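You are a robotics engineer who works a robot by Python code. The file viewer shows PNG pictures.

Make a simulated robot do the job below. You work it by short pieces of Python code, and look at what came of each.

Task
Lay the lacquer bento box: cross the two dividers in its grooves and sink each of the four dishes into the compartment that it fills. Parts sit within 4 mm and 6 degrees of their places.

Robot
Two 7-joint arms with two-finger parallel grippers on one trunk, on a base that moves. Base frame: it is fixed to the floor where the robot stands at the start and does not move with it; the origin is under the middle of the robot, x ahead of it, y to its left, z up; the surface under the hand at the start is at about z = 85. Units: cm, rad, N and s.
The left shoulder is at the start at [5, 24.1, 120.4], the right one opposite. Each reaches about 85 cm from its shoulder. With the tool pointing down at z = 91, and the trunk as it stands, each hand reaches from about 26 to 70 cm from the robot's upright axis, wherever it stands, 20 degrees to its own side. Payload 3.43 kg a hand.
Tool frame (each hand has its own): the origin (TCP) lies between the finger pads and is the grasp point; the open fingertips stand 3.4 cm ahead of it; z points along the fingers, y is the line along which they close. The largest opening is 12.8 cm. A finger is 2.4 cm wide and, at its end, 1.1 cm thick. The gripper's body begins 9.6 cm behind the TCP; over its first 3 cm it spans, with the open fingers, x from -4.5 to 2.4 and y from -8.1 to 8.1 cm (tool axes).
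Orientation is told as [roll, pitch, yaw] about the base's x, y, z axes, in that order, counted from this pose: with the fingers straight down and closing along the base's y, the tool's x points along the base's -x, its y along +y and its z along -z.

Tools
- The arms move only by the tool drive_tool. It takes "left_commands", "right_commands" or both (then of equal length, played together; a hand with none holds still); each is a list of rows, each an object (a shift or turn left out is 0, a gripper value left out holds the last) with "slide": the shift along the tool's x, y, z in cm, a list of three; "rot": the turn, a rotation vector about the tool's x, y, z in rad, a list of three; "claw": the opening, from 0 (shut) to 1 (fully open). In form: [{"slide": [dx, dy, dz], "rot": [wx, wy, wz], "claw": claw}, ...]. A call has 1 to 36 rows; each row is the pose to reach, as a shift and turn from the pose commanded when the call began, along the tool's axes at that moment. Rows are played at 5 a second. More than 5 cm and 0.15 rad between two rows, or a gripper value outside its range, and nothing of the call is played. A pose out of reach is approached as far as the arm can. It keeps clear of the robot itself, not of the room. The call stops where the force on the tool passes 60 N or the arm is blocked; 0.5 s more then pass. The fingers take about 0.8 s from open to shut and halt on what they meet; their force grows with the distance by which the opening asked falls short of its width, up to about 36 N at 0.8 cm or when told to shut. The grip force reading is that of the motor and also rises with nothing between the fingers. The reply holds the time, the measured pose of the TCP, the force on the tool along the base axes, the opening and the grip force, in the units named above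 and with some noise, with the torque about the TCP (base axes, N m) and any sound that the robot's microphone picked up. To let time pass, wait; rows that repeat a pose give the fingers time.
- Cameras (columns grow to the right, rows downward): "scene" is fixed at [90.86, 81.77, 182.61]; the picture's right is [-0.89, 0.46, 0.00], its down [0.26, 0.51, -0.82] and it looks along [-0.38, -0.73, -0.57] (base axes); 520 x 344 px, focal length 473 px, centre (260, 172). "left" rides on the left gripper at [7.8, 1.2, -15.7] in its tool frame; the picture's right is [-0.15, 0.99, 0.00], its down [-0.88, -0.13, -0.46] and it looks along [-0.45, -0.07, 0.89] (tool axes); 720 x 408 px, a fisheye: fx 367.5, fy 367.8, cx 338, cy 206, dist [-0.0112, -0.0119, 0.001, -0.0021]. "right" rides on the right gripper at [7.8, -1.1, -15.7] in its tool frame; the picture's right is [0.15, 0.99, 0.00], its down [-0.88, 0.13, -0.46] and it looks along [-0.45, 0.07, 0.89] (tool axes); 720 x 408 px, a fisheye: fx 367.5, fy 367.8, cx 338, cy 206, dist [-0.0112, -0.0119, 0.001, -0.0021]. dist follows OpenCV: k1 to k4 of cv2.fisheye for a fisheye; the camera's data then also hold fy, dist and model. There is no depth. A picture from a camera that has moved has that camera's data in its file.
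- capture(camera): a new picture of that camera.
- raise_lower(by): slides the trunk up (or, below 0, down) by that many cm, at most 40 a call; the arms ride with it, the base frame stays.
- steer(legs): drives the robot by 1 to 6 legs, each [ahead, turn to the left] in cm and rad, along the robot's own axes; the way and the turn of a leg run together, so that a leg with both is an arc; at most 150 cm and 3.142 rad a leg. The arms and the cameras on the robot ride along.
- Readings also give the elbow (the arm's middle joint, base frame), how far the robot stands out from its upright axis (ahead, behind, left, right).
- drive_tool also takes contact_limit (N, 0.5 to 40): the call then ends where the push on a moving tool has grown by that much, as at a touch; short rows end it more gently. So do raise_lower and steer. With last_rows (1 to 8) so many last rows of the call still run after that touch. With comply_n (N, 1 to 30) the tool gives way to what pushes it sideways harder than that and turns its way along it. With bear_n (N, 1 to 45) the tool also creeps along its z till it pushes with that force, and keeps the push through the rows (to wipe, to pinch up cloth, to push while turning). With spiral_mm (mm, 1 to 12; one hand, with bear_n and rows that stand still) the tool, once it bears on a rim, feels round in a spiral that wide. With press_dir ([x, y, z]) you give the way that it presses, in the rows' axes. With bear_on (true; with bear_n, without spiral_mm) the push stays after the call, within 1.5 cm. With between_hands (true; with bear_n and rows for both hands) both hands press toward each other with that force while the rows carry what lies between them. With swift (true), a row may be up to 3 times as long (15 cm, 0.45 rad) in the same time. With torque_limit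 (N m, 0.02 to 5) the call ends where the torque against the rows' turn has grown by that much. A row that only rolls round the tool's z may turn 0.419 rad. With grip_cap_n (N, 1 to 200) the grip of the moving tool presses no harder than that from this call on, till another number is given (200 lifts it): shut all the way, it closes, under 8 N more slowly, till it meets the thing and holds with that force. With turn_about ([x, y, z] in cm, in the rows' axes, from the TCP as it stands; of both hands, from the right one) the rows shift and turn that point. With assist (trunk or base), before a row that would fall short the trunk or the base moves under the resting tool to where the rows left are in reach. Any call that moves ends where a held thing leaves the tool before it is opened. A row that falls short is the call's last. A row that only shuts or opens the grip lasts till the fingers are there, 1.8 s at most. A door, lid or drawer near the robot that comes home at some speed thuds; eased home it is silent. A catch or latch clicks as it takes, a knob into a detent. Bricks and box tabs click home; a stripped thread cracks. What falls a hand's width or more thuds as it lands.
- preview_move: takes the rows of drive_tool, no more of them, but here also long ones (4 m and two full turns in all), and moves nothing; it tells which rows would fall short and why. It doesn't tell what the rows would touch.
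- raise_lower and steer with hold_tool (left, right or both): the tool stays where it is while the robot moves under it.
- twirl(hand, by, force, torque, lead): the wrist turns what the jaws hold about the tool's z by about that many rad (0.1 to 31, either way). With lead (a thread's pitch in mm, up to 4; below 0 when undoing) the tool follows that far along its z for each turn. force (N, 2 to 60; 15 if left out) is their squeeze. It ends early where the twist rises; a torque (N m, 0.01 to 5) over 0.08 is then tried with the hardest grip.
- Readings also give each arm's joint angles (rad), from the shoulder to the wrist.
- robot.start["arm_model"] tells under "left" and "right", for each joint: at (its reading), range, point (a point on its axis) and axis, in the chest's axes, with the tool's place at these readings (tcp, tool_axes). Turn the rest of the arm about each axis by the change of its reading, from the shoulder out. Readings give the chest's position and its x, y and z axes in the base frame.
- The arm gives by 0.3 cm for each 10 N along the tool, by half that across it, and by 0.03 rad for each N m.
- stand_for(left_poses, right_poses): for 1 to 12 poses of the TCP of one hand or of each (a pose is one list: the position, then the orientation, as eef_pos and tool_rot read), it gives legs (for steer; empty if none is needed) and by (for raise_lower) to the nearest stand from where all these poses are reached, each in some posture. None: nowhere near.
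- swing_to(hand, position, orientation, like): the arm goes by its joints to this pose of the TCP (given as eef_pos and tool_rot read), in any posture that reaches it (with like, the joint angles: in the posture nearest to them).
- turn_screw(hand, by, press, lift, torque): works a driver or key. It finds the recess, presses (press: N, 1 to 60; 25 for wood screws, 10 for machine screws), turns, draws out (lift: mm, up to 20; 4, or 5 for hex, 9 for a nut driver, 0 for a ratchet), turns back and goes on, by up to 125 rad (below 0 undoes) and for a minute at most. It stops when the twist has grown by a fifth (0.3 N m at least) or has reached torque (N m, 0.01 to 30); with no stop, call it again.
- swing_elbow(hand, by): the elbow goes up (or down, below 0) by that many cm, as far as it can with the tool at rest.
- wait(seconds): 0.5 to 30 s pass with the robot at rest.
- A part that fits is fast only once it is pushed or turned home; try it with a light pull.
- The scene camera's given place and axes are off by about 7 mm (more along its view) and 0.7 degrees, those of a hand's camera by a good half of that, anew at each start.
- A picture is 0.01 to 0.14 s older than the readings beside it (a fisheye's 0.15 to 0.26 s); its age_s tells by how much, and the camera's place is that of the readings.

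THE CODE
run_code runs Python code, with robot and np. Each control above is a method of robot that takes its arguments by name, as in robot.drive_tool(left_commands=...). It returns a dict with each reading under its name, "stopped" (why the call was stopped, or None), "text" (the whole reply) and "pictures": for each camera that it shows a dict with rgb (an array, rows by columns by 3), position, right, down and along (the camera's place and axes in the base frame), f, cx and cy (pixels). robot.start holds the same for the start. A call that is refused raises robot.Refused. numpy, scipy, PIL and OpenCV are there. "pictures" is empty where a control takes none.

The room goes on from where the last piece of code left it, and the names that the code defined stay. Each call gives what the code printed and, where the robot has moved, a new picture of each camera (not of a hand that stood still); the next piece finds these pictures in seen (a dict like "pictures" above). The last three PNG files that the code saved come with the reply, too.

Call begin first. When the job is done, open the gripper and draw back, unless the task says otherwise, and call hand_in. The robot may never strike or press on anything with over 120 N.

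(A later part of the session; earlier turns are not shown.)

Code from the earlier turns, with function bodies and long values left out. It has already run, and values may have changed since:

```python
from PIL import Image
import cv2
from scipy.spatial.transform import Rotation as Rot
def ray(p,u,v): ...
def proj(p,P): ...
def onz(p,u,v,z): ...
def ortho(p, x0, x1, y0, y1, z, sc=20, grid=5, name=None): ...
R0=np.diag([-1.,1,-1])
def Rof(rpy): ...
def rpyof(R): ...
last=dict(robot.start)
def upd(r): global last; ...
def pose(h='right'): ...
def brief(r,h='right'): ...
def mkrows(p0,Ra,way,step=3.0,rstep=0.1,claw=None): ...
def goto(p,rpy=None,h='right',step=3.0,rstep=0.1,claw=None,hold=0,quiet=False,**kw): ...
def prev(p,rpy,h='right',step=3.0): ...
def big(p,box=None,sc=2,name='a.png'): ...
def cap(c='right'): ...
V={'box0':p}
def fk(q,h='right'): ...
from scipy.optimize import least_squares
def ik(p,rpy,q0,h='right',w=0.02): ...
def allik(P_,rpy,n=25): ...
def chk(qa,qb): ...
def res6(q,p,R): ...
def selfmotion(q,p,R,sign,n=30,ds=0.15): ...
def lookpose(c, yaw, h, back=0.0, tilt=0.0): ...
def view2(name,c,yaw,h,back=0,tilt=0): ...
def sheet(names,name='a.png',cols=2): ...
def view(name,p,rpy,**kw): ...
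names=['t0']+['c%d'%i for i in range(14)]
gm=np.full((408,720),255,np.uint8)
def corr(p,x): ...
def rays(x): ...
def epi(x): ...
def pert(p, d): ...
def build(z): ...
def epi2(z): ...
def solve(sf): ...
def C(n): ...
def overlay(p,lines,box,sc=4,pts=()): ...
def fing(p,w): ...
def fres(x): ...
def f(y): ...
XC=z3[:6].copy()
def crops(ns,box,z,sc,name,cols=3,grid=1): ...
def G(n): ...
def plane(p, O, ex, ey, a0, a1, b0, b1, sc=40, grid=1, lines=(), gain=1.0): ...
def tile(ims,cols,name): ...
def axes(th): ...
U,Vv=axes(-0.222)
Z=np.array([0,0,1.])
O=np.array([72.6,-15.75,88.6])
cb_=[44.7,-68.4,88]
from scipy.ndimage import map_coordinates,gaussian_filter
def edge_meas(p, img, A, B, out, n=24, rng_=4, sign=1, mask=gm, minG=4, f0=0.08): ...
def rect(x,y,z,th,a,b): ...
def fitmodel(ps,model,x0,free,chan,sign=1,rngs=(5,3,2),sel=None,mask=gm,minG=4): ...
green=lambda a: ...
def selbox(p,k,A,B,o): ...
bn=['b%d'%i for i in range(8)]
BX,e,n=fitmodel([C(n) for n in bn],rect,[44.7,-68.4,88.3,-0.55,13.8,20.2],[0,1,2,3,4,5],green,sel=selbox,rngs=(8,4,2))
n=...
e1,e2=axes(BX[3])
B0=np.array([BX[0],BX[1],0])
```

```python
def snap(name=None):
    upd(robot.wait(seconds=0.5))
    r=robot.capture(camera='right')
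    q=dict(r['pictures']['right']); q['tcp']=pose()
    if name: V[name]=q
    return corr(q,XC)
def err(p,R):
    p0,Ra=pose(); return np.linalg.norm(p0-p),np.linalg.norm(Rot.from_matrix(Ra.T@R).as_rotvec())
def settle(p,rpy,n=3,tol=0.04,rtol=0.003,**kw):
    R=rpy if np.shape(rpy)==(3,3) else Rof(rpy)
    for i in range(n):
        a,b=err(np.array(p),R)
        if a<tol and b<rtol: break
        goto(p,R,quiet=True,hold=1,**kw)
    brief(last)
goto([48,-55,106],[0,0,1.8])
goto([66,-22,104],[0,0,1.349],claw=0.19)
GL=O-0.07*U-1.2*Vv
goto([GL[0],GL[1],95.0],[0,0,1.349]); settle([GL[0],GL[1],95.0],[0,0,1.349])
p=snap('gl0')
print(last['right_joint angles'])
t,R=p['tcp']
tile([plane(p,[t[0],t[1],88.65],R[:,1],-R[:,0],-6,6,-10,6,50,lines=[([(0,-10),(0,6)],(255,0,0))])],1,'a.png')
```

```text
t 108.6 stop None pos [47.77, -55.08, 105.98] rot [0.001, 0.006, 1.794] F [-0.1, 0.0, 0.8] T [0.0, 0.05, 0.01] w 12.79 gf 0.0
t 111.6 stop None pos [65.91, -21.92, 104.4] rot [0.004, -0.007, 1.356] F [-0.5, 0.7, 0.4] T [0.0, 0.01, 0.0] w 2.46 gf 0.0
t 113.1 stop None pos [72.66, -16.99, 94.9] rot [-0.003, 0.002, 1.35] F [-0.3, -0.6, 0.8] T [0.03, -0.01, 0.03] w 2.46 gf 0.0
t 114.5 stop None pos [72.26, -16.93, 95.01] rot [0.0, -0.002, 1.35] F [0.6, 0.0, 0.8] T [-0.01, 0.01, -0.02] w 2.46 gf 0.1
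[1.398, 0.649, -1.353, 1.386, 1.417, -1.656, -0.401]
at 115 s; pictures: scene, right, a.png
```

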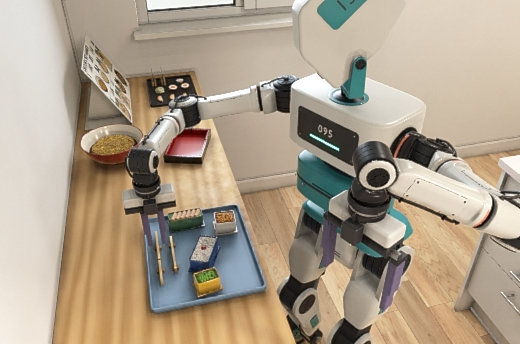

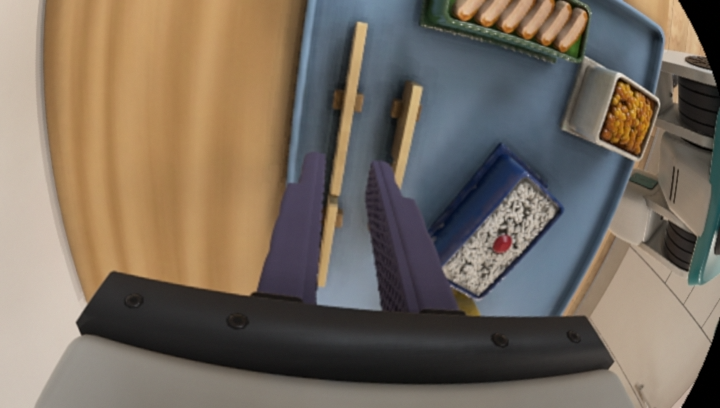

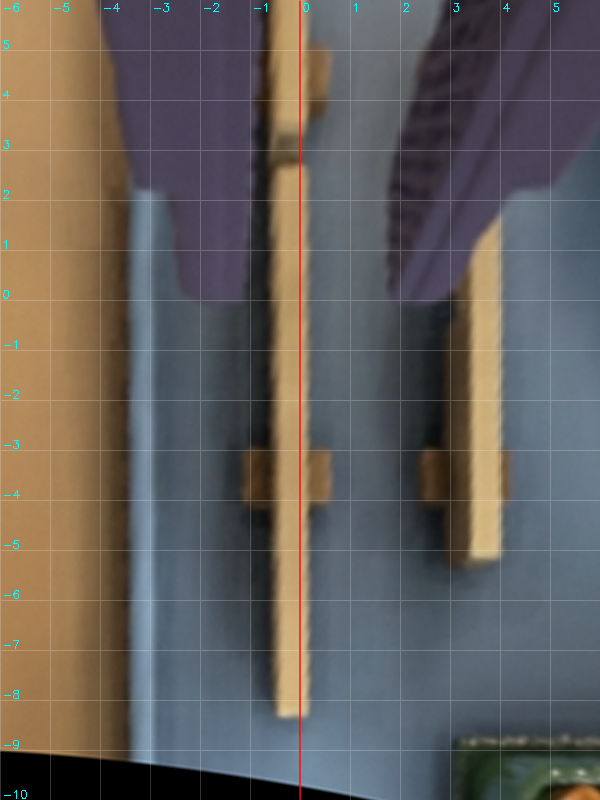

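```python
red=lambda a:a[...,0]
def fmask(p,w,extra=None):
    m=np.full((408,720),255,np.uint8); t,R=p['tcp']
    cv2.fillPoly(m,[np.array([(0,408),(60,300),(105,265),(250,287),(470,304),(600,310),(680,408)])],0)
    for s_ in (-1,1):
        pts=[t+R@np.array([x,s_*(w/2+y),z]) for x in (-1.35,1.35) for y,z in [(-.12,3.55),(1.3,3.55),(1.9,-0.5),(-.12,-9),(2.6,-9)]]
        cv2.fillConvexPoly(m,cv2.convexHull(np.round(proj(p,np.array(pts))).astype(np.int32)),0)
    if extra is not None:
        cv2.fillConvexPoly(m,cv2.convexHull(np.round(proj(p,np.array(extra))).astype(np.int32)),0)
    return cv2.erode(m,np.ones((3,3),np.uint8))
x,e,n=fitmodel([p],rect,[O[0]+.1,O[1],88.65,1.349,19.2,0.62],[0,1,3,5],red,sign=-1,mask=fmask(p,2.46),rngs=(4,2.5)); print(x,e,n)
d1,d2=axes(x[3]); GL=x[:3]-1.2*d1; yawL=x[3]
settle([GL[0],GL[1],93],[0,0,yawL])
goto([GL[0],GL[1],90.35],[0,0,yawL],step=0.7,contact_limit=4)
settle([GL[0],GL[1],90.35],[0,0,yawL],contact_limit=4)
p=snap('gl1')
t,R=p['tcp']
x,e,n=fitmodel([p],rect,x,[0,1,3,5],red,sign=-1,mask=fmask(p,2.46),rngs=(4,2.5)); print(x,e,n, R.T@(x[:3]-t))
tile([plane(p,[t[0],t[1],88.65],R[:,1],-R[:,0],-6,6,-10,6,50,lines=[([(0,-10),(0,6)],(255,0,0))])],1,'a.png')
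```

```text
[ 72.72  -15.726  88.65    1.346  19.2     0.667] 0.12937636102223055 68
t 116.9 stop None pos [72.68, -17.07, 92.89] rot [0.005, -0.002, 1.349] F [-0.1, 0.0, 0.7] T [-0.01, -0.01, -0.01] w 2.46 gf 0.1
t 118.3 stop None pos [72.17, -16.84, 90.41] rot [0.004, 0.002, 1.342] F [0.0, 0.2, -0.4] T [-0.02, -0.01, 0.02] w 2.46 gf 0.1
t 120.5 stop None pos [72.38, -16.64, 90.27] rot [-0.005, 0.003, 1.349] F [-0.8, -0.9, -0.1] T [0.01, 0.03, -0.01] w 2.46 gf 0.1
[ 72.73  -15.784  88.65    1.346  19.2     0.601] 0.18659901717837635 64 [-0.897 -0.149  1.628]
at 121 s; pictures: scene, right, a.png
```

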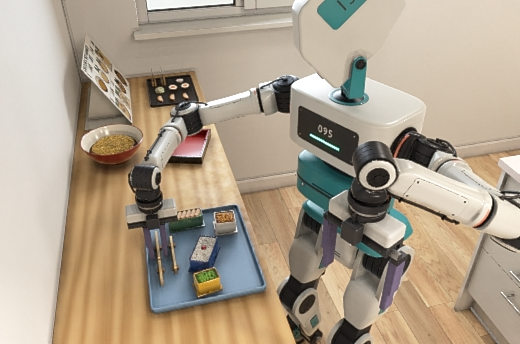

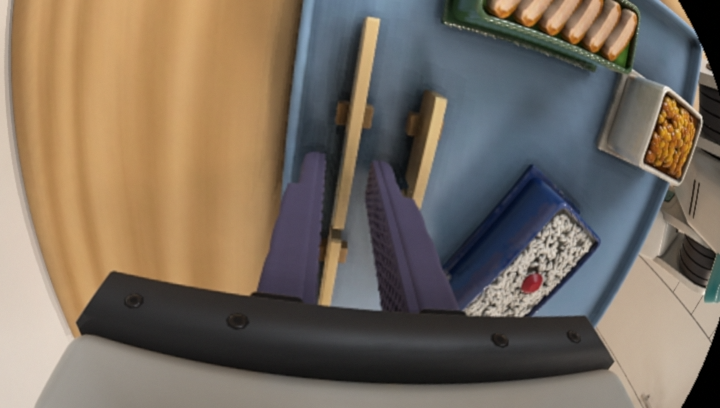

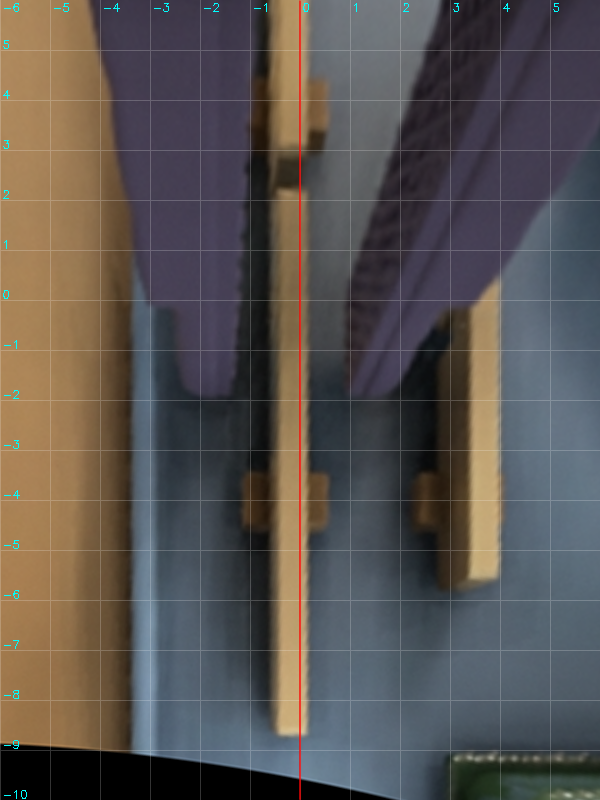

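```python
def rel(d,rot=(0,0,0),n=1,hold=2,claw=None,quiet=True,**kw):
    rows=[]
    for i in range(1,n+1):
        row={'slide':[float(a)*i/n for a in d],'rot':[float(a)*i/n for a in rot]}
        if claw is not None: row['claw']=float(claw)
        rows.append(row)
    rows+=[rows[-1]]*hold
    r=upd(robot.drive_tool(right_commands=rows,**kw))
    if not quiet: brief(r)
    return r
p00,R00=pose(); cum=np.zeros(3)
for d in [(0,0,0),(0,0,0),(0,-.05,0),(0,-.05,0),(0,-.05,0),(0,-.05,0),(0,.05,0),(0,.05,0),(0,.05,0),(0.1,0,0),(0.1,0,0),(0.1,0,0),(-.1,0,0),(0,0,0)]:
    rel(d); cum+=d; p1,R1=pose(); print(cum,R00.T@(p1-p00),last['right_tool_rot'],last['chest position'],last['right_elbow'],last['clock'])
```

```text
[0. 0. 0.] [-0.01   0.002  0.01 ] [-0.005, 0.003, 1.349] [13.87, -6.87, 120.49] [52.99, -39.95, 114.14] 121.6
[0. 0. 0.] [-0.    0.    0.01] [-0.005, 0.003, 1.349] [13.87, -6.87, 120.49] [52.99, -39.95, 114.14] 122.3
[ 0.   -0.05  0.  ] [ 0.147 -0.259  0.012] [-0.005, 0.003, 1.349] [13.88, -6.88, 120.49] [53.15, -39.47, 114.28] 123.0
[ 0.  -0.1  0. ] [ 0.127 -0.254  0.002] [-0.005, 0.003, 1.349] [13.87, -6.87, 120.49] [53.15, -39.47, 114.28] 123.7
[ 0.   -0.15  0.  ] [ 0.079 -0.243 -0.039] [-0.005, 0.003, 1.349] [13.87, -6.87, 120.49] [53.15, -39.47, 114.28] 124.4
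[ 0.  -0.2  0. ] [ 0.079 -0.243 -0.039] [-0.005, 0.003, 1.349] [13.87, -6.87, 120.49] [53.15, -39.47, 114.28] 125.1
[ 0.   -0.15  0.  ] [ 0.088 -0.246 -0.029] [-0.005, 0.003, 1.349] [13.87, -6.87, 120.49] [53.15, -39.47, 114.28] 125.8
[ 0.  -0.1  0. ] [ 0.032 -0.09  -0.189] [-0.005, 0.003, 1.349] [13.87, -6.87, 120.49] [53.15, -39.47, 114.28] 126.5
[ 0.   -0.05  0.  ] [ 0.041 -0.092 -0.179] [-0.005, 0.003, 1.349] [13.87, -6.87, 120.49] [53.15, -39.47, 114.28] 127.2
[ 0.1  -0.05  0.  ] [ 0.302 -0.161 -0.058] [-0.005, 0.001, 1.349] [13.87, -6.87, 120.49] [52.63, -40.01, 114.31] 127.9
[ 0.2  -0.05  0.  ] [ 0.334 -0.158 -0.078] [-0.003, 0.001, 1.352] [13.87, -6.88, 120.49] [52.92, -39.93, 114.22] 128.6
[ 0.3  -0.05  0.  ] [ 0.365 -0.062 -0.049] [-0.003, 0.001, 1.352] [13.87, -6.87, 120.49] [52.92, -39.93, 114.22] 129.4
[ 0.2  -0.05  0.  ] [ 0.151 -0.147 -0.029] [-0.003, 0.005, 1.348] [13.87, -6.87, 120.49] [53.04, -39.61, 114.41] 130.0
[ 0.2  -0.05  0.  ] [ 0.134 -0.133 -0.039] [-0.003, 0.005, 1.348] [13.87, -6.87, 120.49] [53.04, -39.61, 114.41] 130.7
at 131 s; pictures: scene
```

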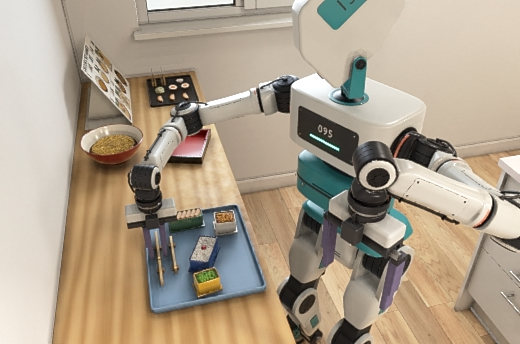

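```python
# constant camera in the tool frame
acc=[]
for n,q in V.items():
    if 'tcp' not in q or n in names[:9] or n=='t1': continue
    t,R=q['tcp']; acc.append(np.r_[R.T@(q['position']-t),R.T@q['right'],R.T@q['down'],R.T@q['along']])
acc=np.array(acc); print(acc.mean(0),acc.std(0))
m=acc.mean(0); TC0=dict(V['gl1'],position=m[:3],right=m[3:6],down=m[6:9],along=m[9:12]); TC=corr(TC0,XC)
def at(rgb,t,R):
    return dict(TC,rgb=rgb,position=t+R@TC['position'],right=R@TC['right'],down=R@TC['down'],along=R@TC['along'],tcp=(np.array(t,float),R))
def grab(wait=True):
    if wait: upd(robot.wait(seconds=0.5))
    return robot.capture(camera='right')['pictures']['right']['rgb']
T0=np.zeros(3)
def divpos():
    p=at(grab(),T0,R0)
    im=red(p['rgb'].astype(float))
    x,e,n=fitmodel([p],rect,[0.9,-0.05,-1.65,0,19.2,0.6],[0,1,3],red,sign=-1,mask=fmask(p,2.46),rngs=(5,2.5,2.5))
    return x[[0,1,3]]
cum=np.zeros(3);p00,R00=pose()
for d in [(0,0,0),(0,-.05,0),(0,-.05,0),(0,-.05,0),(0,.05,0),(0,.05,0),(0.1,0,0),(0.1,0,0),(-.1,0,0)]:
    rel(d); cum+=d; x=divpos(); p1,R1=pose(); print(cum,R00.T@(p1-p00),x,last['right_tool_rot'])
```

```text
[  7.783  -1.154 -15.736   0.146   0.989   0.     -0.881   0.13   -0.456  -0.451   0.066   0.89 ] [0.087 0.093 0.104 0.001 0.    0.002 0.001 0.001 0.001 0.001 0.002 0.001]
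[0. 0. 0.] [0. 0. 0.] [ 1.191  0.036 -0.004] [-0.003, 0.005, 1.348]
[ 0.   -0.05  0.  ] [0. 0. 0.] [ 1.192  0.041 -0.003] [-0.003, 0.005, 1.348]
[ 0.  -0.1  0. ] [ 0.112 -0.138  0.021] [12.399  0.089 -0.008] [-0.003, 0.005, 1.348]
[ 0.   -0.15  0.  ] [ 0.112 -0.138  0.031] [15.736  0.065 -0.009] [-0.003, 0.005, 1.348]
[ 0.  -0.1  0. ] [ 0.083 -0.131  0.071] [15.608  0.116 -0.004] [-0.003, 0.005, 1.348]
[ 0.   -0.05  0.  ] [ 0.075 -0.079 -0.049] [ 1.202  0.034 -0.003] [-0.003, 0.005, 1.348]
[ 0.1  -0.05  0.  ] [ 0.151 -0.054  0.121] [12.271 -0.285 -0.041] [-0.003, 0.005, 1.348]
[ 0.2  -0.05  0.  ] [ 0.34   0.005 -0.048] [ 9.388  0.052 -0.005] [-0.003, 0.005, 1.348]
[ 0.1  -0.05  0.  ] [ 0.198 -0.076  0.021] [15.42 -0.07 -0.01] [-0.003, 0.005, 1.348]
at 142 s; pictures: scene
```

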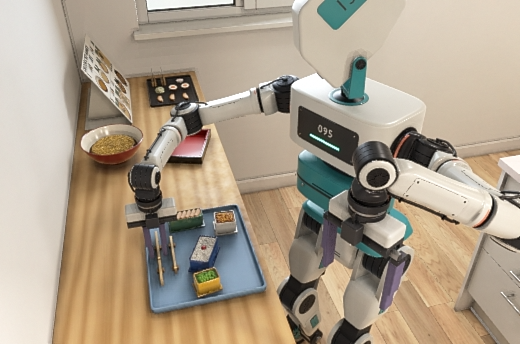

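```python
def fitmodel(ps,model,x0,free,chan,sign=1,rngs=(5,3,2),sel=None,mask=gm,minG=4,npts=24):
    x=np.array(x0,float); imgs=[chan(p['rgb'].astype(float)) for p in ps]
    for rg_ in rngs:
        ms=[]
        for p,im in zip(ps,imgs):
            mk=p.get('mask',mask)
            for k,(A,B,o) in enumerate(model(*x)):
                if sel and not sel(p,k,A,B,o): continue
                L=np.linalg.norm(A-B)
                r=edge_meas(p,im,A,B,o,n=npts if L>2 else 5,rng_=rg_,sign=sign,mask=mk,minG=minG,f0=0.08 if L>2 else .3)
                if r: ms.append((p,k,np.array([a[0] for a in r]),np.array([a[1] for a in r]),np.array([a[2] for a in r])))
        def f(y):
            xx=x.copy();xx[free]=y; E=model(*xx)
            return np.concatenate([((proj(p,E[k][0]+fs[:,None]*(E[k][1]-E[k][0]))-uv)*nn).sum(1) for p,k,fs,uv,nn in ms]+[(y-x[free])*1.0])
        s=least_squares(f,x[free],loss='soft_l1',f_scale=.3); x[free]=s.x
    return x,np.median(abs(s.fun)),len(s.fun)
xd=np.array([1.3,0.03,-1.65,0,19.2,0.6])
def divpos():
    global xd
    p=at(grab(),T0,R0)
    xd,e,n=fitmodel([p],rect,xd,[0,1,3],red,sign=-1,mask=fmask(p,2.46),rngs=(8,2.5,2.5))
    return xd[[0,1,3]]
cum=np.zeros(3);p00,R00=pose()
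for d in [(0,0,0),(0,-.05,0),(0,-.05,0),(0,-.05,0),(0,.05,0),(0,.05,0),(0,.05,0),(0.1,0,0),(0.1,0,0),(-.1,0,0)]:
    rel(d); cum+=d; x=divpos(); p1,R1=pose(); print(cum,R00.T@(p1-p00),x,last['right_tool_rot'])
```

```text
[0. 0. 0.] [0. 0. 0.] [ 1.305 -0.005 -0.005] [-0.003, 0.005, 1.348]
[ 0.   -0.05  0.  ] [ 0.042  0.001 -0.1  ] [ 1.328  0.092 -0.004] [-0.003, 0.005, 1.348]
[ 0.  -0.1  0. ] [ 0.051 -0.002 -0.09 ] [ 1.334  0.093 -0.004] [-0.003, 0.005, 1.348]
[ 0.   -0.15  0.  ] [ 0.037 -0.019 -0.11 ] [ 1.35   0.192 -0.003] [-0.003, 0.005, 1.348]
[ 0.  -0.1  0. ] [ 0.037 -0.019 -0.1  ] [ 1.352  0.188 -0.003] [-0.003, 0.005, 1.348]
[ 0.   -0.05  0.  ] [ 0.007 -0.156 -0.16 ] [ 1.34   0.094 -0.004] [-0.003, 0.005, 1.348]
[ 0. -0.  0.] [-0.003 -0.153 -0.17 ] [ 1.336  0.093 -0.004] [-0.003, 0.005, 1.348]
[ 0.1 -0.   0. ] [ 0.086 -0.03  -0.049] [ 1.426  0.07  -0.003] [-0.003, 0.004, 1.349]
[ 0.2 -0.   0. ] [ 0.228  0.051 -0.119] [ 1.53   0.04  -0.005] [-0.003, 0.004, 1.349]
[ 0.1 -0.   0. ] [ 0.177  0.011 -0.009] [ 1.423  0.077 -0.003] [-0.003, 0.004, 1.349]
at 154 s; pictures: scene
```

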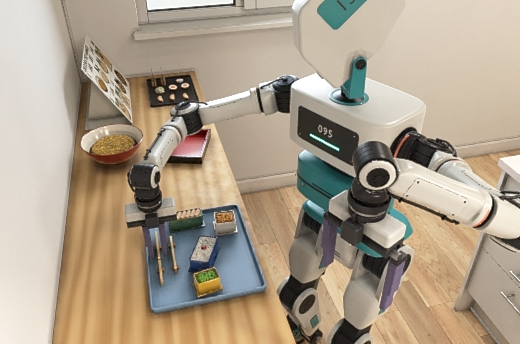

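```python
rel((0,0.08,0),(0,0,0.003)); print(divpos())
r=rel((0,0,0),claw=0.0,hold=6,grip_cap_n=20,quiet=False)
rgb=grab(); brief(last)
r=rel((0,0,-3.5),n=7,hold=1,contact_limit=8,quiet=False)
p=at(grab(),T0,R0); brief(last); V['heldL']=p
big(p,(200,0,500,320),3,'a.png')
```

```text
[ 1.413 -0.031 -0.004]
t 157.3 stop None pos [72.39, -17.11, 90.42] rot [-0.003, 0.004, 1.348] F [0.0, -0.3, 0.1] T [0.0, -0.01, -0.02] w 0.49 gf 22.3
t 157.8 stop None pos [72.39, -17.11, 90.42] rot [-0.003, 0.004, 1.348] F [-0.6, 0.3, 0.3] T [0.01, 0.0, -0.03] w 0.49 gf 22.4
t 159.6 stop None pos [72.49, -17.08, 93.88] rot [-0.003, 0.004, 1.348] F [-0.2, -0.2, 0.3] T [0.04, 0.01, -0.01] w 0.49 gf 22.6
t 160.1 stop None pos [72.5, -17.06, 93.86] rot [-0.003, 0.004, 1.348] F [0.7, -0.2, 0.6] T [0.0, -0.04, 0.01] w 0.49 gf 22.4
at 160 s; pictures: scene, right, a.png
```

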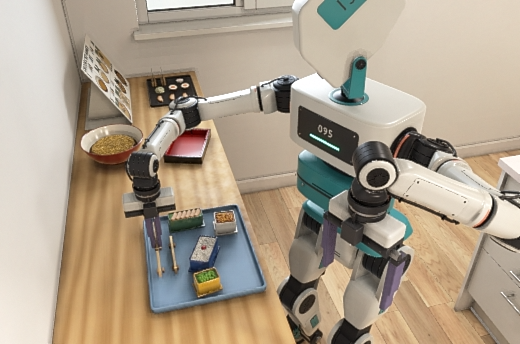

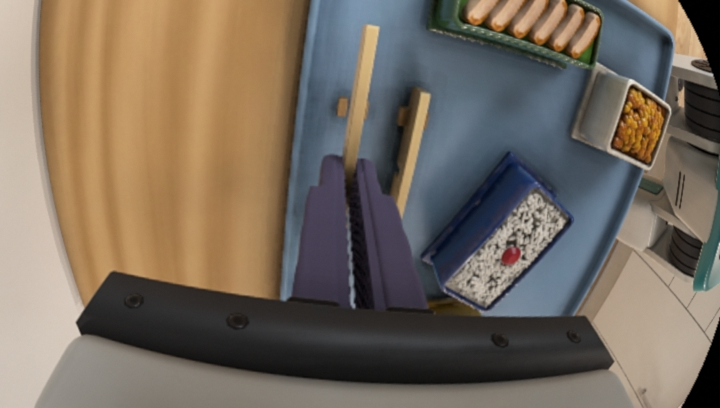

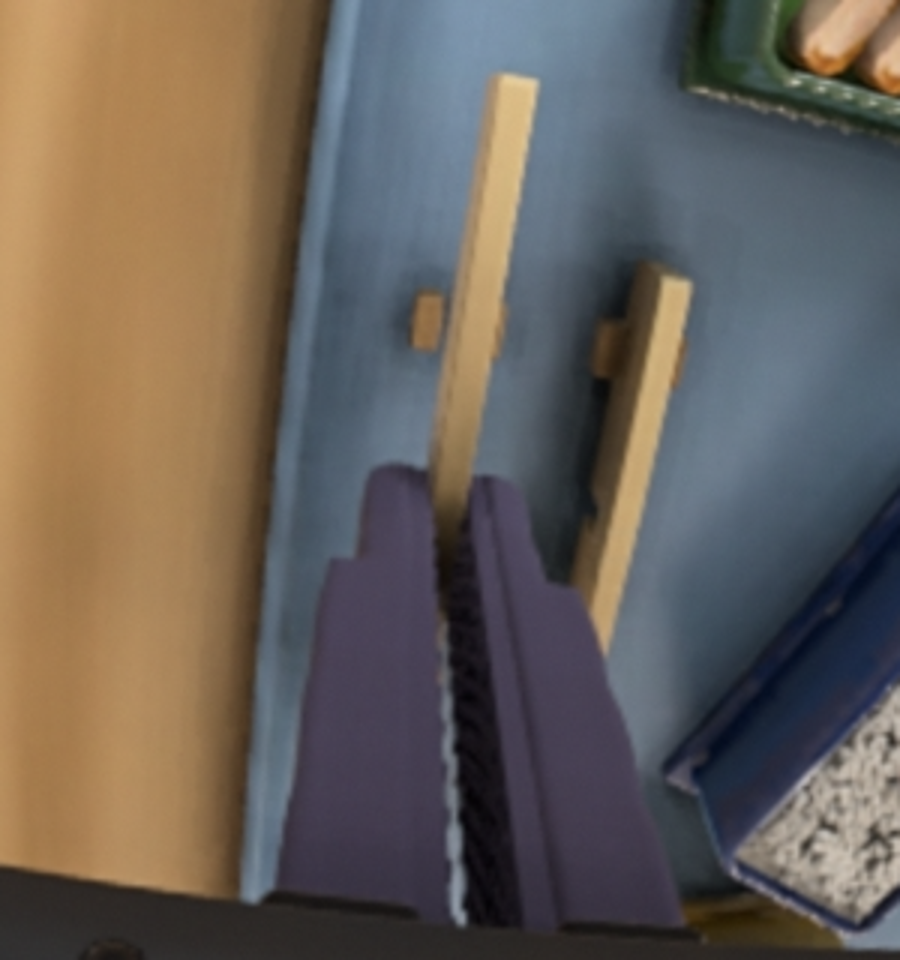

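```python
CMD=[*pose()]
def resync(): CMD[0],CMD[1]=pose()
def blend(g=0.3):
    p,R=pose()
    if np.linalg.norm(p-CMD[0])>0.6 or last.get('stopped'): g=1
    CMD[0]=CMD[0]+g*(p-CMD[0]); CMD[1]=CMD[1]@Rot.from_rotvec(g*Rot.from_matrix(CMD[1].T@R).as_rotvec()).as_matrix()
def path(way,step=3.0,rstep=0.1,claw=None,hold=1,quiet=False,g=0.3,**kw):
    way=[(np.array(p,float),(CMD[1] if R is None else (R if np.shape(R)==(3,3) else Rof(R)))) for p,R in way]
    rows=mkrows(CMD[0],CMD[1],way,step,rstep,claw); rows+=[rows[-1]]*hold
    assert len(rows)<=36,len(rows)
    r=upd(robot.drive_tool(right_commands=rows,**kw))
    CMD[0],CMD[1]=way[-1]; 
    if 'reach' in r['text'] or 'short' in r['text']: print('!!',[l for l in r['text'].split('\n') if 'reach' in l or 'short' in l])
    if 'sound' in r['text'] or 'heard' in r['text']: print('!!',[l for l in r['text'].split('\n') if 'sound' in l or 'heard' in l])
    blend(g)
    if not quiet: brief(r)
    return r
def go(p,R=None,**kw): return path([(p,R)],**kw)
e1,e2=axes(BX[3]); Bc=BX[:3].copy()
yl=BX[3]-np.pi/2
TL=Bc+0.67*e1+1.41*e2
go([CMD[0][0],CMD[0][1],101],[0,0,1.349])
go([58,-42,102],[0,0,-0.4])
go([TL[0],TL[1],100],[0,0,yl])
go([TL[0],TL[1],94.5],[0,0,yl],step=1.5,contact_limit=4)
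print(last['right_joint angles'])
p=at(grab(),*CMD); V['pl0']=p
big(p,(170,0,560,320),3,'a.png')
```

```text
t 161.2 stop None pos [72.46, -16.95, 101.05] rot [0.005, 0.0, 1.348] F [1.0, 0.5, -0.4] T [-0.03, -0.01, 0.01] w 0.49 gf 22.3
t 165.3 stop None pos [57.95, -42.01, 101.98] rot [0.001, 0.002, -0.401] F [-0.3, 0.5, -1.1] T [-0.02, 0.0, 0.03] w 0.49 gf 22.2
t 169.2 stop None pos [45.58, -67.87, 99.89] rot [0.004, 0.001, -2.129] F [0.9, 0.2, -0.3] T [-0.02, -0.03, -0.02] w 0.49 gf 22.4
t 171.8 stop None pos [45.61, -67.92, 94.36] rot [0.005, -0.002, -2.125] F [-0.4, 1.4, -0.5] T [0.0, 0.02, 0.01] w 0.49 gf 22.3
[1.381, 2.107, -1.585, 1.663, 1.649, -1.382, 1.906]
at 172 s; pictures: scene, right, a.png
```

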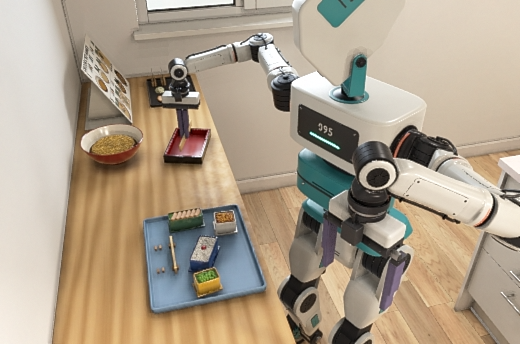

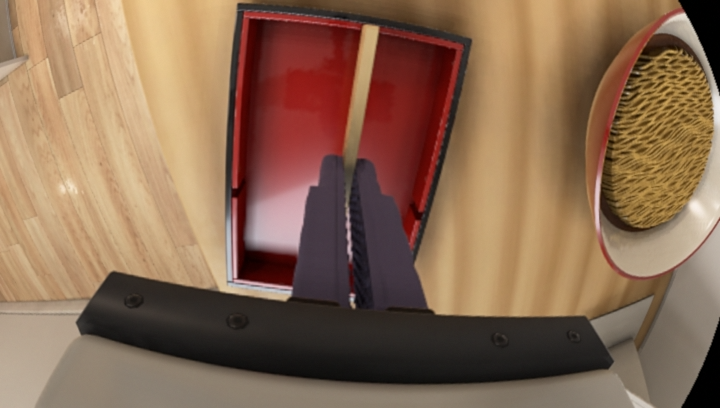

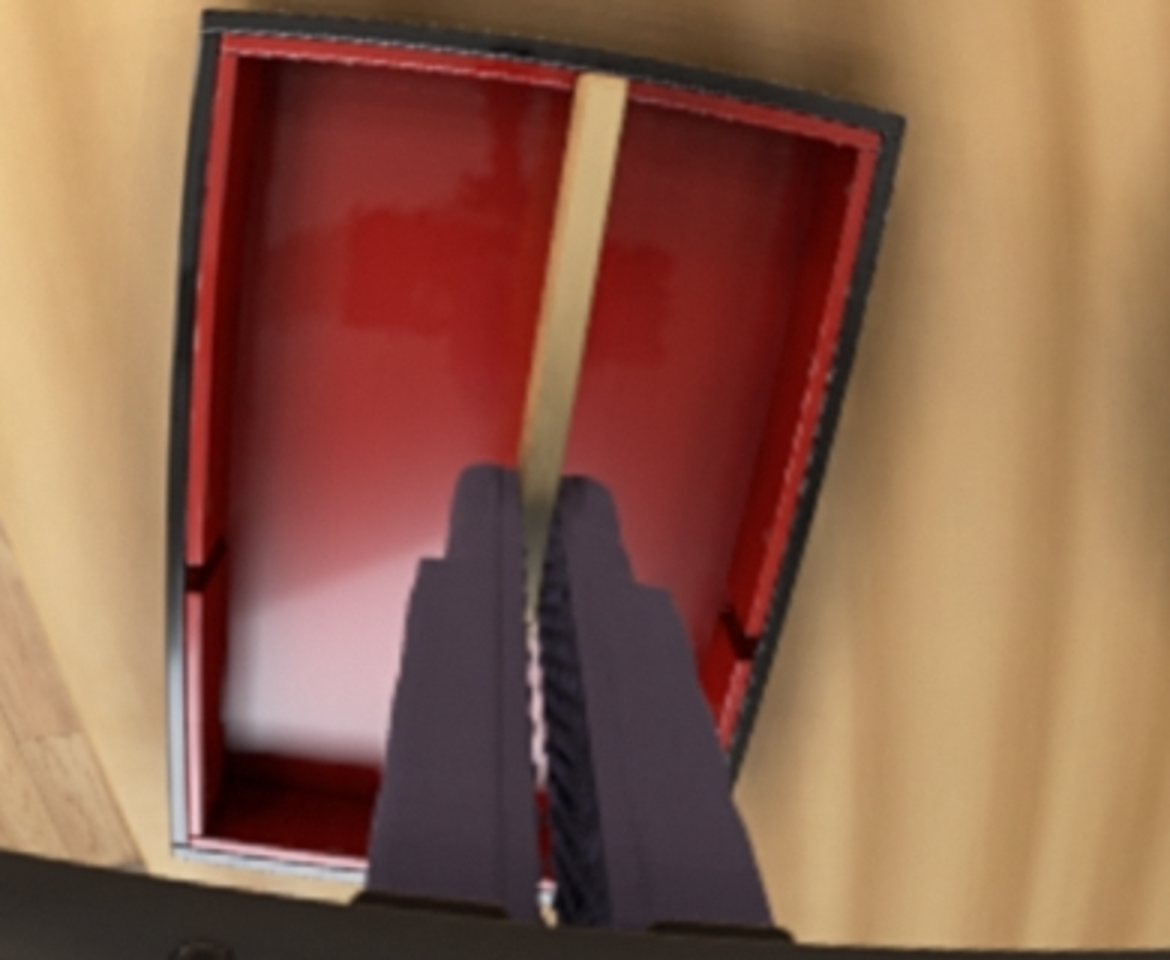

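```python
def boxfit(p,x0,free=(0,1,2,3),mask=gm,rngs=(6,3,2)):
    return fitmodel([p],rect,x0,list(free),green,sel=selbox,rngs=rngs,mask=mask,npts=40)
import matplotlib
matplotlib.use('Agg'); import matplotlib.pyplot as plt
fig,ax=plt.subplots(2,2,figsize=(14,9))
for n in ['box0','b0','b2','b3','b4','b5','b6','b7']:
    p=C(n); x,e,k=boxfit(p,BX,rngs=(8,3,2)); print(n,x,e,k)
    a1,a2=axes(x[3]); im=p['rgb'][...,0].astype(float)
    s_=np.arange(-1.2,1.2,.02)
    for j,(c_,d_,c0) in enumerate([(a2*9.48,a1,.67),(-a2*9.48,a1,.67),(a1*6.28,-a2,1.9),(-a1*6.28,-a2,1.9)]):
        uv=proj(p,x[:3]+c_+(s_+c0)[:,None]*d_)
        if uv[:,1].min()<2: continue
        pr=map_coordinates(im,[uv[:,1],uv[:,0]],order=3); ax.flat[j].plot(s_+c0,pr/np.median(pr),label=n); ax.flat[j].grid(True)
ax.flat[0].legend(); plt.tight_layout(); plt.savefig('a.png'); plt.close()
```

```text
Traceback (most recent call last):
  File "code39", line 4, in <module>
    import matplotlib
ModuleNotFoundError: No module named 'matplotlib'
at 172 s; pictures: none, as the robot has not moved
```

```python
ims=[]
for n in ['b0','b2','b3','b4','b5','b6','b7']:
    p=C(n); x,e,k=boxfit(p,BX,rngs=(8,3,2)); print(n,x,e,k)
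    a1,a2=axes(x[3])
    ims+=[plane(p,x[:3],a1,a2,-.8,2.2,8.8,10.4,120,grid=.5,gain=1.4),plane(p,x[:3],a1,-a2,-.8,2.2,8.8,10.4,120,grid=.5,gain=1.4),
          plane(p,x[:3],-a2,a1,.4,3.4,5.6,7.2,120,grid=.5,gain=1.4),plane(p,x[:3],-a2,-a1,.4,3.4,5.6,7.2,120,grid=.5,gain=1.4)]
ims=[i[:190,:358] for i in ims]
tile(ims,4,'a.png')
```

```text
b0 [ 44.527 -68.754  88.635  -0.552  13.798  20.218] 0.1677577768237024 138
b2 [ 44.455 -68.664  88.724  -0.553  13.798  20.218] 0.0995194194192173 140
b3 [ 44.486 -68.66   88.3    -0.561  13.798  20.218] 0.5103092099131624 145
b4 [ 44.45  -68.669  88.654  -0.554  13.798  20.218] 0.09994601051337859 144
b5 [ 44.365 -68.626  88.564  -0.555  13.798  20.218] 0.10466257545509847 138
b6 [ 44.554 -68.69   88.614  -0.556  13.798  20.218] 0.09988415789938983 143
b7 [ 44.351 -68.79   88.52   -0.551  13.798  20.218] 0.18439525874391666 128
at 172 s; pictures: a.png
```

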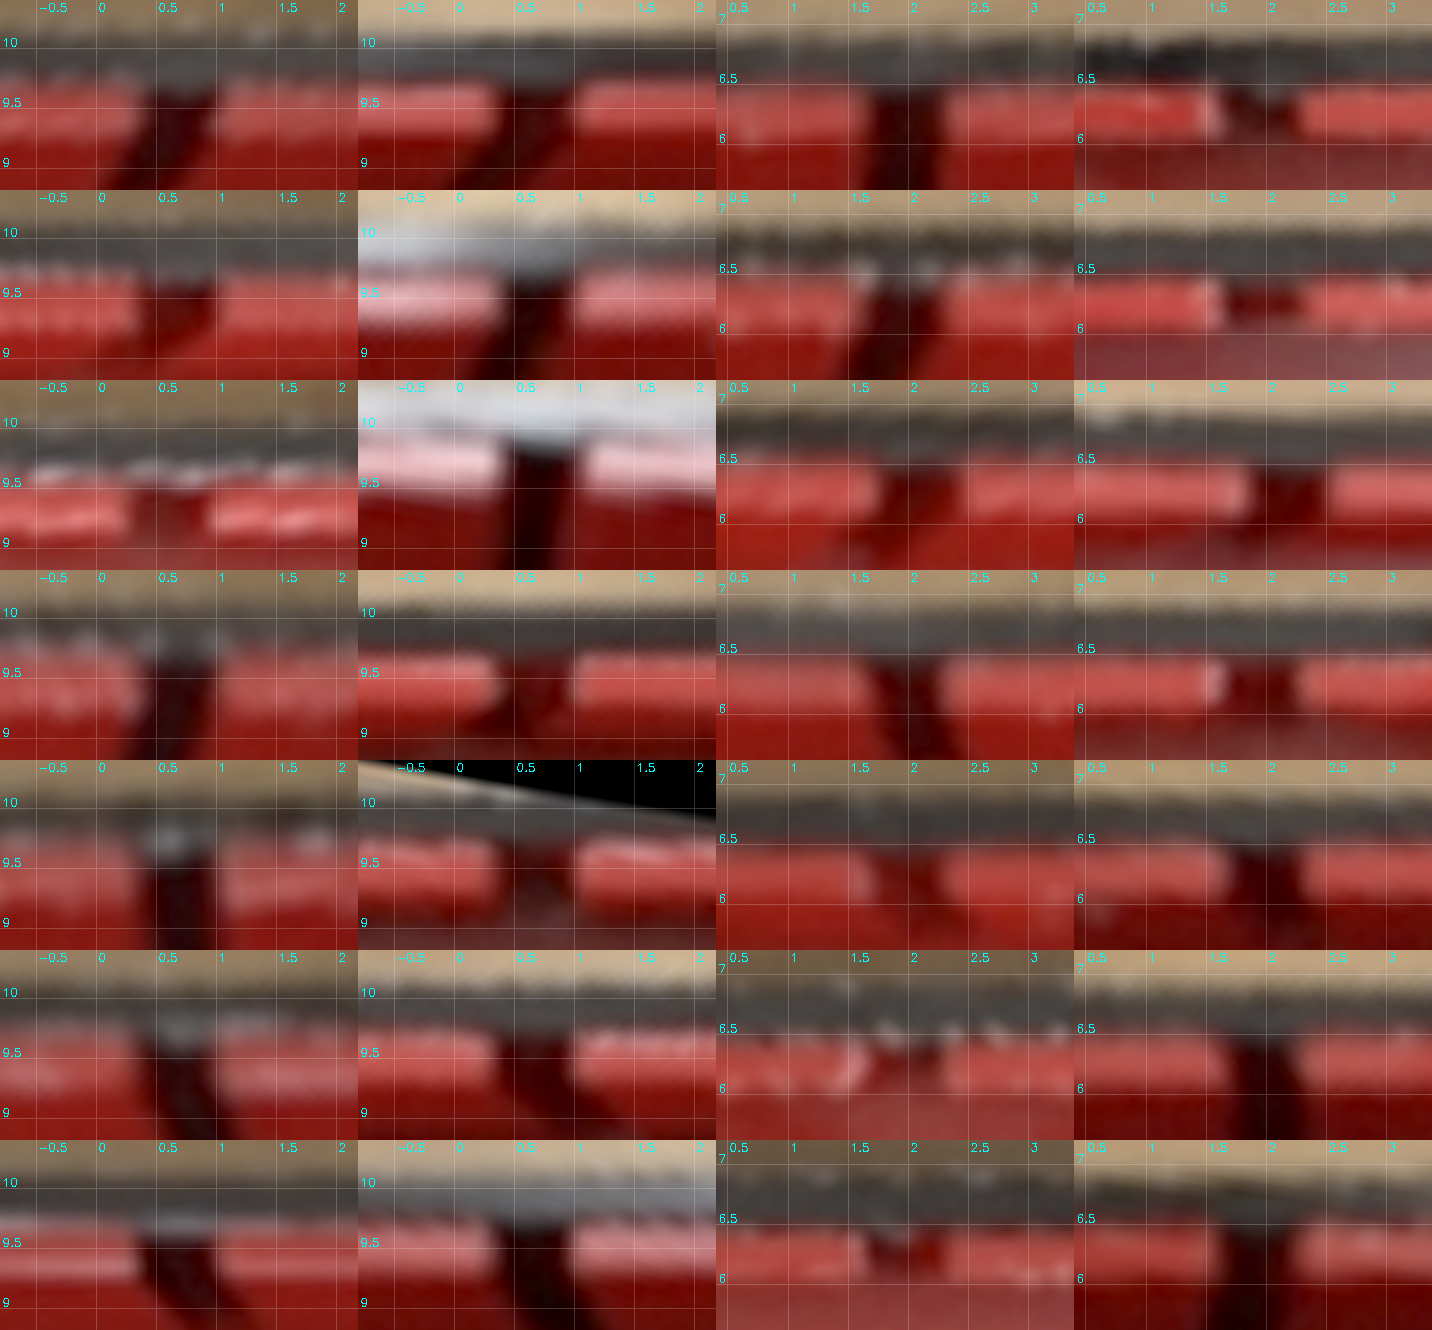

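```python
def heldmodel(xe,y,zt,th,w):
    # R0 frame at origin; near end at base x = xe (<0); top at zt
    d1,d2=axes(th); E=np.array([xe,y,zt]); H=np.array([0,0,-2.5])
    return [(E+d2*w/2,E+d2*w/2+d1*5.5,d2),(E-d2*w/2+H,E-d2*w/2+d1*5.5+H,-d2),(E-d2*w/2,E+d2*w/2,-d1)]
def heldfit(rgb,x0):
    p=at(rgb,T0,R0)
    return fitmodel([p],heldmodel,x0,[0,1,3],green,sign=-1,rngs=(5,2.5),mask=None)
hx,e,k=heldfit(V['pl0']['rgb'],[-8.2,0,-1.7,0,0.6]); print(hx,e,k)
p=at(V['heldL']['rgb'],T0,R0)
print(fitmodel([p],heldmodel,hx,[0,1,3],red,sign=-1,rngs=(5,2.5),mask=None))
p=V['pl0']
def selbox2(p,k,A,B,o): return (p['position']-A)@o<0.3 and k!=3
def boxfit(p,x0,free=(0,1,2,3),mask=gm,rngs=(6,3,2),sel=selbox):
    return fitmodel([p],rect,x0,list(free),green,sel=sel,rngs=rngs,mask=mask,npts=40)
bx,e,k=boxfit(p,BX,mask=fmask(p,.6),sel=selbox2); print(bx,e,k)
print(boxfit(p,np.r_[bx[:2],88.6,bx[3:]],free=(0,1,3),mask=fmask(p,.6),sel=selbox2))
def rl(E): return [([A,B],(0,255,0)) for A,B,o in E]
a=overlay(p,rl(rect(*bx)),(200,0,500,300),3); b=overlay(at(p['rgb'],T0,R0),rl(heldmodel(*hx)),(310,10,410,160),6)
Image.fromarray(np.hstack([a,b])).save('a.png')
ims=[plane(at(p['rgb'],T0,R0),[0,0,-1.7],[0,1,0],[1,0,0],-1.5,1.5,-9,-1,110,grid=.5),plane(at(V['heldL']['rgb'],T0,R0),[0,0,-1.7],[0,1,0],[1,0,0],-1.5,1.5,-9,-1,110,grid=.5)]
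tile(ims,2,'b.png')
```

```text
[-8.194 -0.037 -1.7   -0.     0.6  ] 0.105264388480417 56
(array([-8.185, -0.021, -1.7  , -0.   ,  0.6  ]), np.float64(0.12944626354770433), 56)
[ 44.51  -68.663  88.391  -0.558  13.798  20.218] 0.12223745680321146 104
(array([ 44.515, -68.68 ,  88.6  ,  -0.556,  13.798,  20.218]), np.float64(0.6456172993701377), 104)
at 172 s; pictures: a.png, b.png
```

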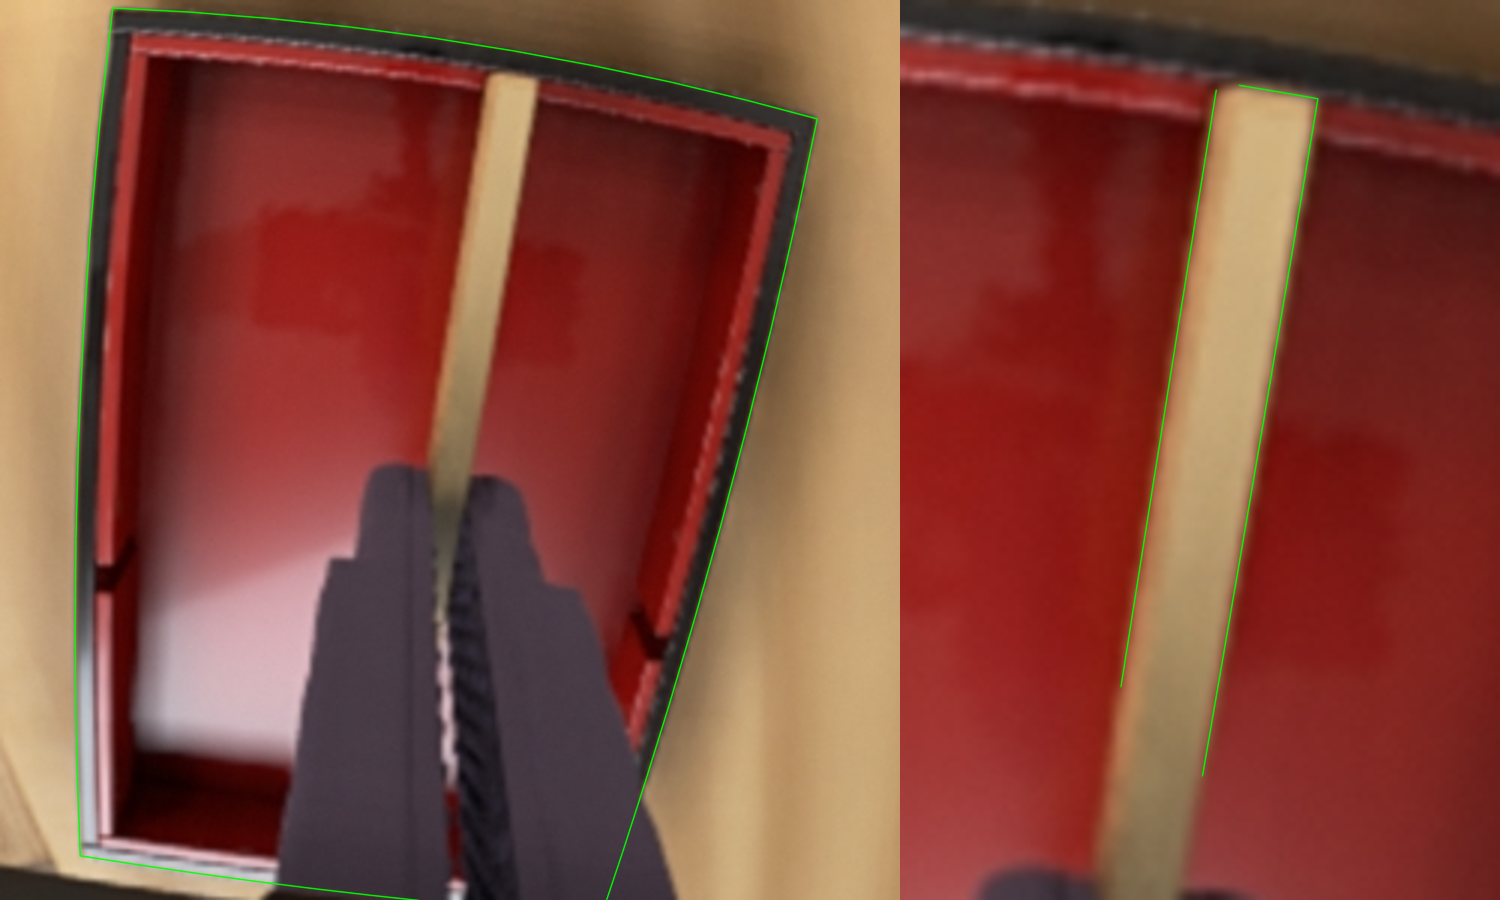

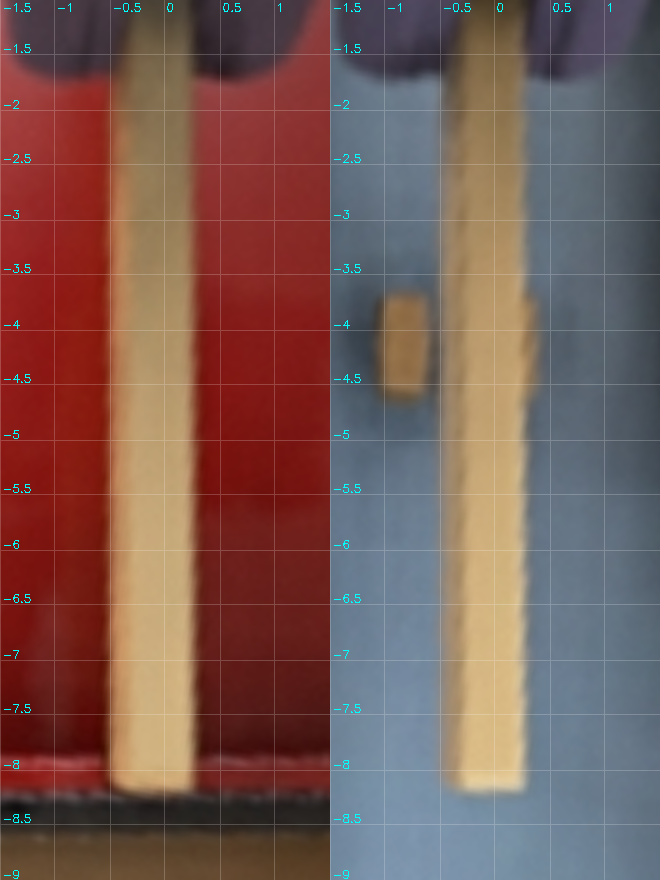

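```python
def fine(p,R,up=0.3,**kw):
    p=np.array(p,float)
    return path([(p+[0,0,up],R),(p,R)],step=1.0,hold=2,g=0,quiet=True,**kw)
def alignL(z,it=3):
    global bx,p
    for i in range(it+1):
        p=at(grab(),*CMD)
        bx,e,k=boxfit(p,bx,mask=fmask(p,.6),sel=selbox2)
        a1,a2=axes(bx[3]); T=bx[:3]+0.69*a1+1.40*a2; yaw=bx[3]-np.pi/2
        d=T-CMD[0]; dy=(yaw-rpyof(CMD[1])[2])
        print('box',bx[:4],round(e,2),k,'off e1 %.3f e2 %.3f yaw %.4f'%(d@a1,d@a2,dy),'read',last['right_eef_pos'],last['right_tool_rot'])
        if (abs(CMD[0][2]-z)<.05 and abs(d@a1)<.025 and abs(d@a2)<.03 and abs(dy)<.0015) or i==it: break
        fine([T[0],T[1],z],[0,0,yaw])
alignL(93.1,4)
big(p,(170,0,560,320),3,'a.png')
```

```text
box [ 44.513 -68.652  88.379  -0.558] 0.16 104 off e1 0.079 e2 0.091 yaw -0.0038 read [45.62, -67.91, 94.37] [0.005, -0.002, -2.123]
box [ 44.494 -68.564  88.298  -0.562] 0.21 99 off e1 -0.057 e2 0.062 yaw -0.0041 read [45.92, -67.86, 93.19] [0.005, -0.002, -2.123]
box [ 44.562 -68.644  88.332  -0.557] 0.21 109 off e1 0.093 e2 -0.029 yaw 0.0051 read [45.78, -67.74, 93.23] [-0.005, -0.001, -2.134]
box [ 44.588 -68.687  88.245  -0.552] 0.19 107 off e1 0.038 e2 -0.019 yaw 0.0051 read [45.83, -67.7, 93.24] [-0.005, -0.001, -2.134]
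box [ 44.589 -68.708  88.286  -0.555] 0.19 104 off e1 0.017 e2 -0.020 yaw -0.0033 read [45.84, -67.71, 93.21] [-0.005, -0.001, -2.125]
at 179 s; pictures: scene, right, a.png
```

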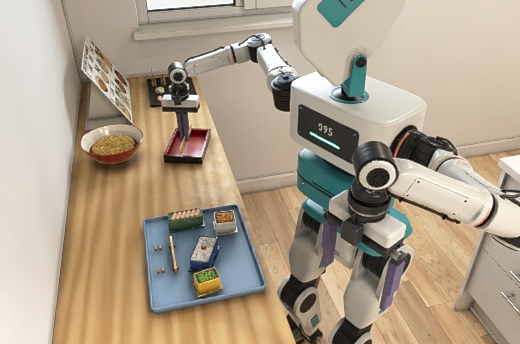

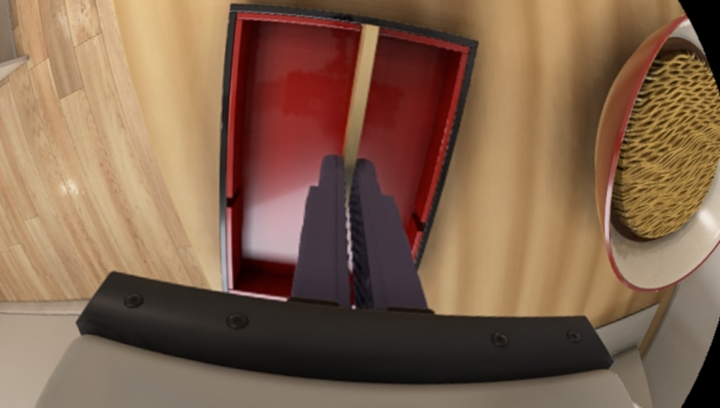

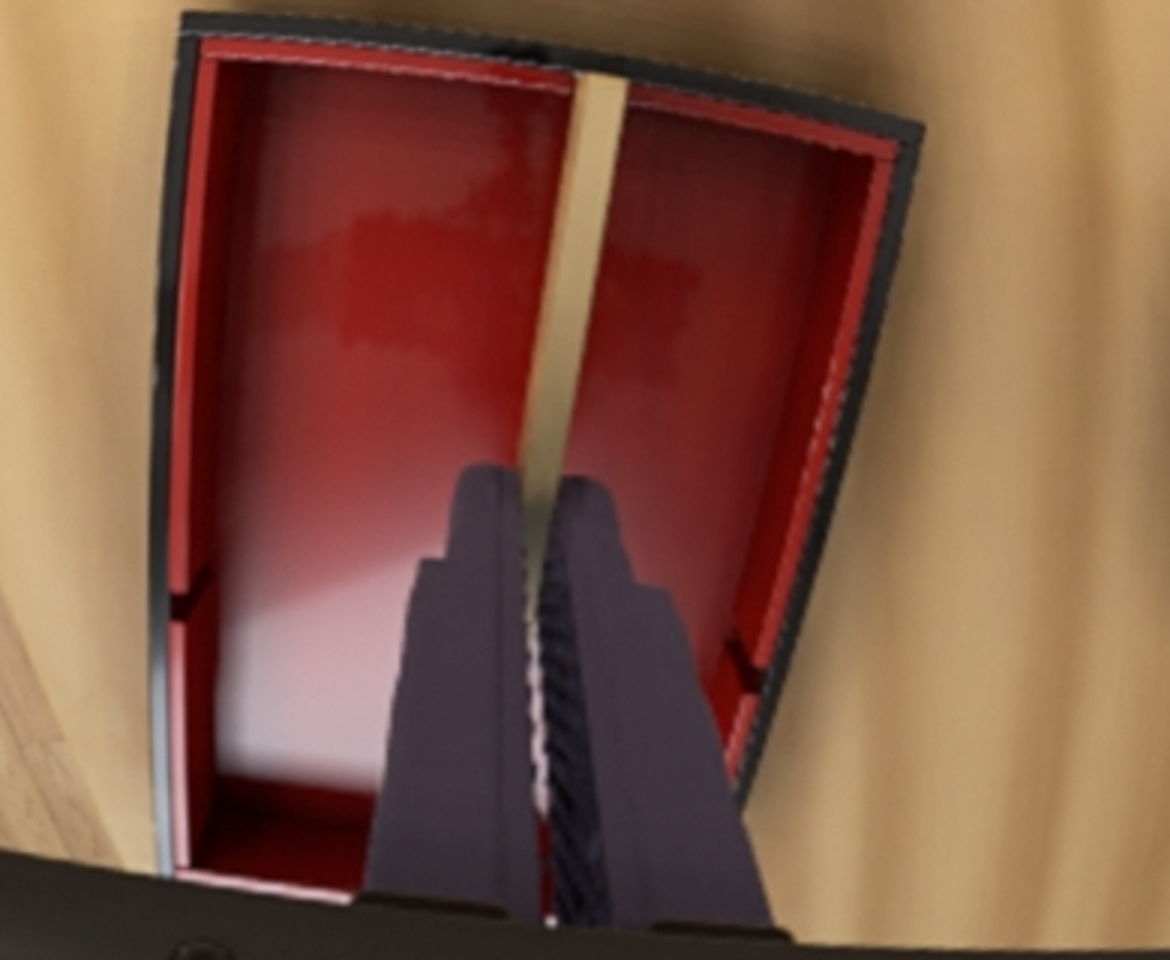

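```python
def fine(p,R,up=0.3,ex=0.025,**kw):
    p=np.array(p,float); R=R if np.shape(R)==(3,3) else Rof(R)
    Re=Rot.from_rotvec([0,0,ex]).as_matrix()@R
    return path([(p+[0,0,up],Re),(p+[0,0,up],Re),(p,R)],step=1.0,hold=2,g=0,quiet=True,**kw)
fine(CMD[0],CMD[1])
alignL(93.1,4)
```

```text
box [ 44.585 -68.714  88.299  -0.557] 0.2 104 off e1 0.019 e2 -0.028 yaw -0.0048 read [45.86, -67.75, 93.28] [-0.005, -0.001, -2.125]
box [ 44.619 -68.685  88.357  -0.56 ] 0.17 96 off e1 0.018 e2 0.041 yaw -0.0035 read [45.83, -67.79, 93.11] [-0.005, -0.001, -2.125]
box [ 44.632 -68.631  88.358  -0.556] 0.18 101 off e1 -0.024 e2 0.056 yaw 0.0047 read [45.86, -67.82, 93.12] [-0.005, -0.002, -2.133]
box [ 44.589 -68.665  88.313  -0.56 ] 0.12 100 off e1 -0.013 e2 -0.055 yaw -0.0040 read [45.86, -67.76, 93.17] [-0.006, -0.001, -2.124]
box [ 44.577 -68.615  88.226  -0.556] 0.2 102 off e1 -0.042 e2 0.039 yaw 0.0040 read [45.84, -67.9, 93.31] [-0.005, -0.002, -2.134]
at 187 s; pictures: scene
```

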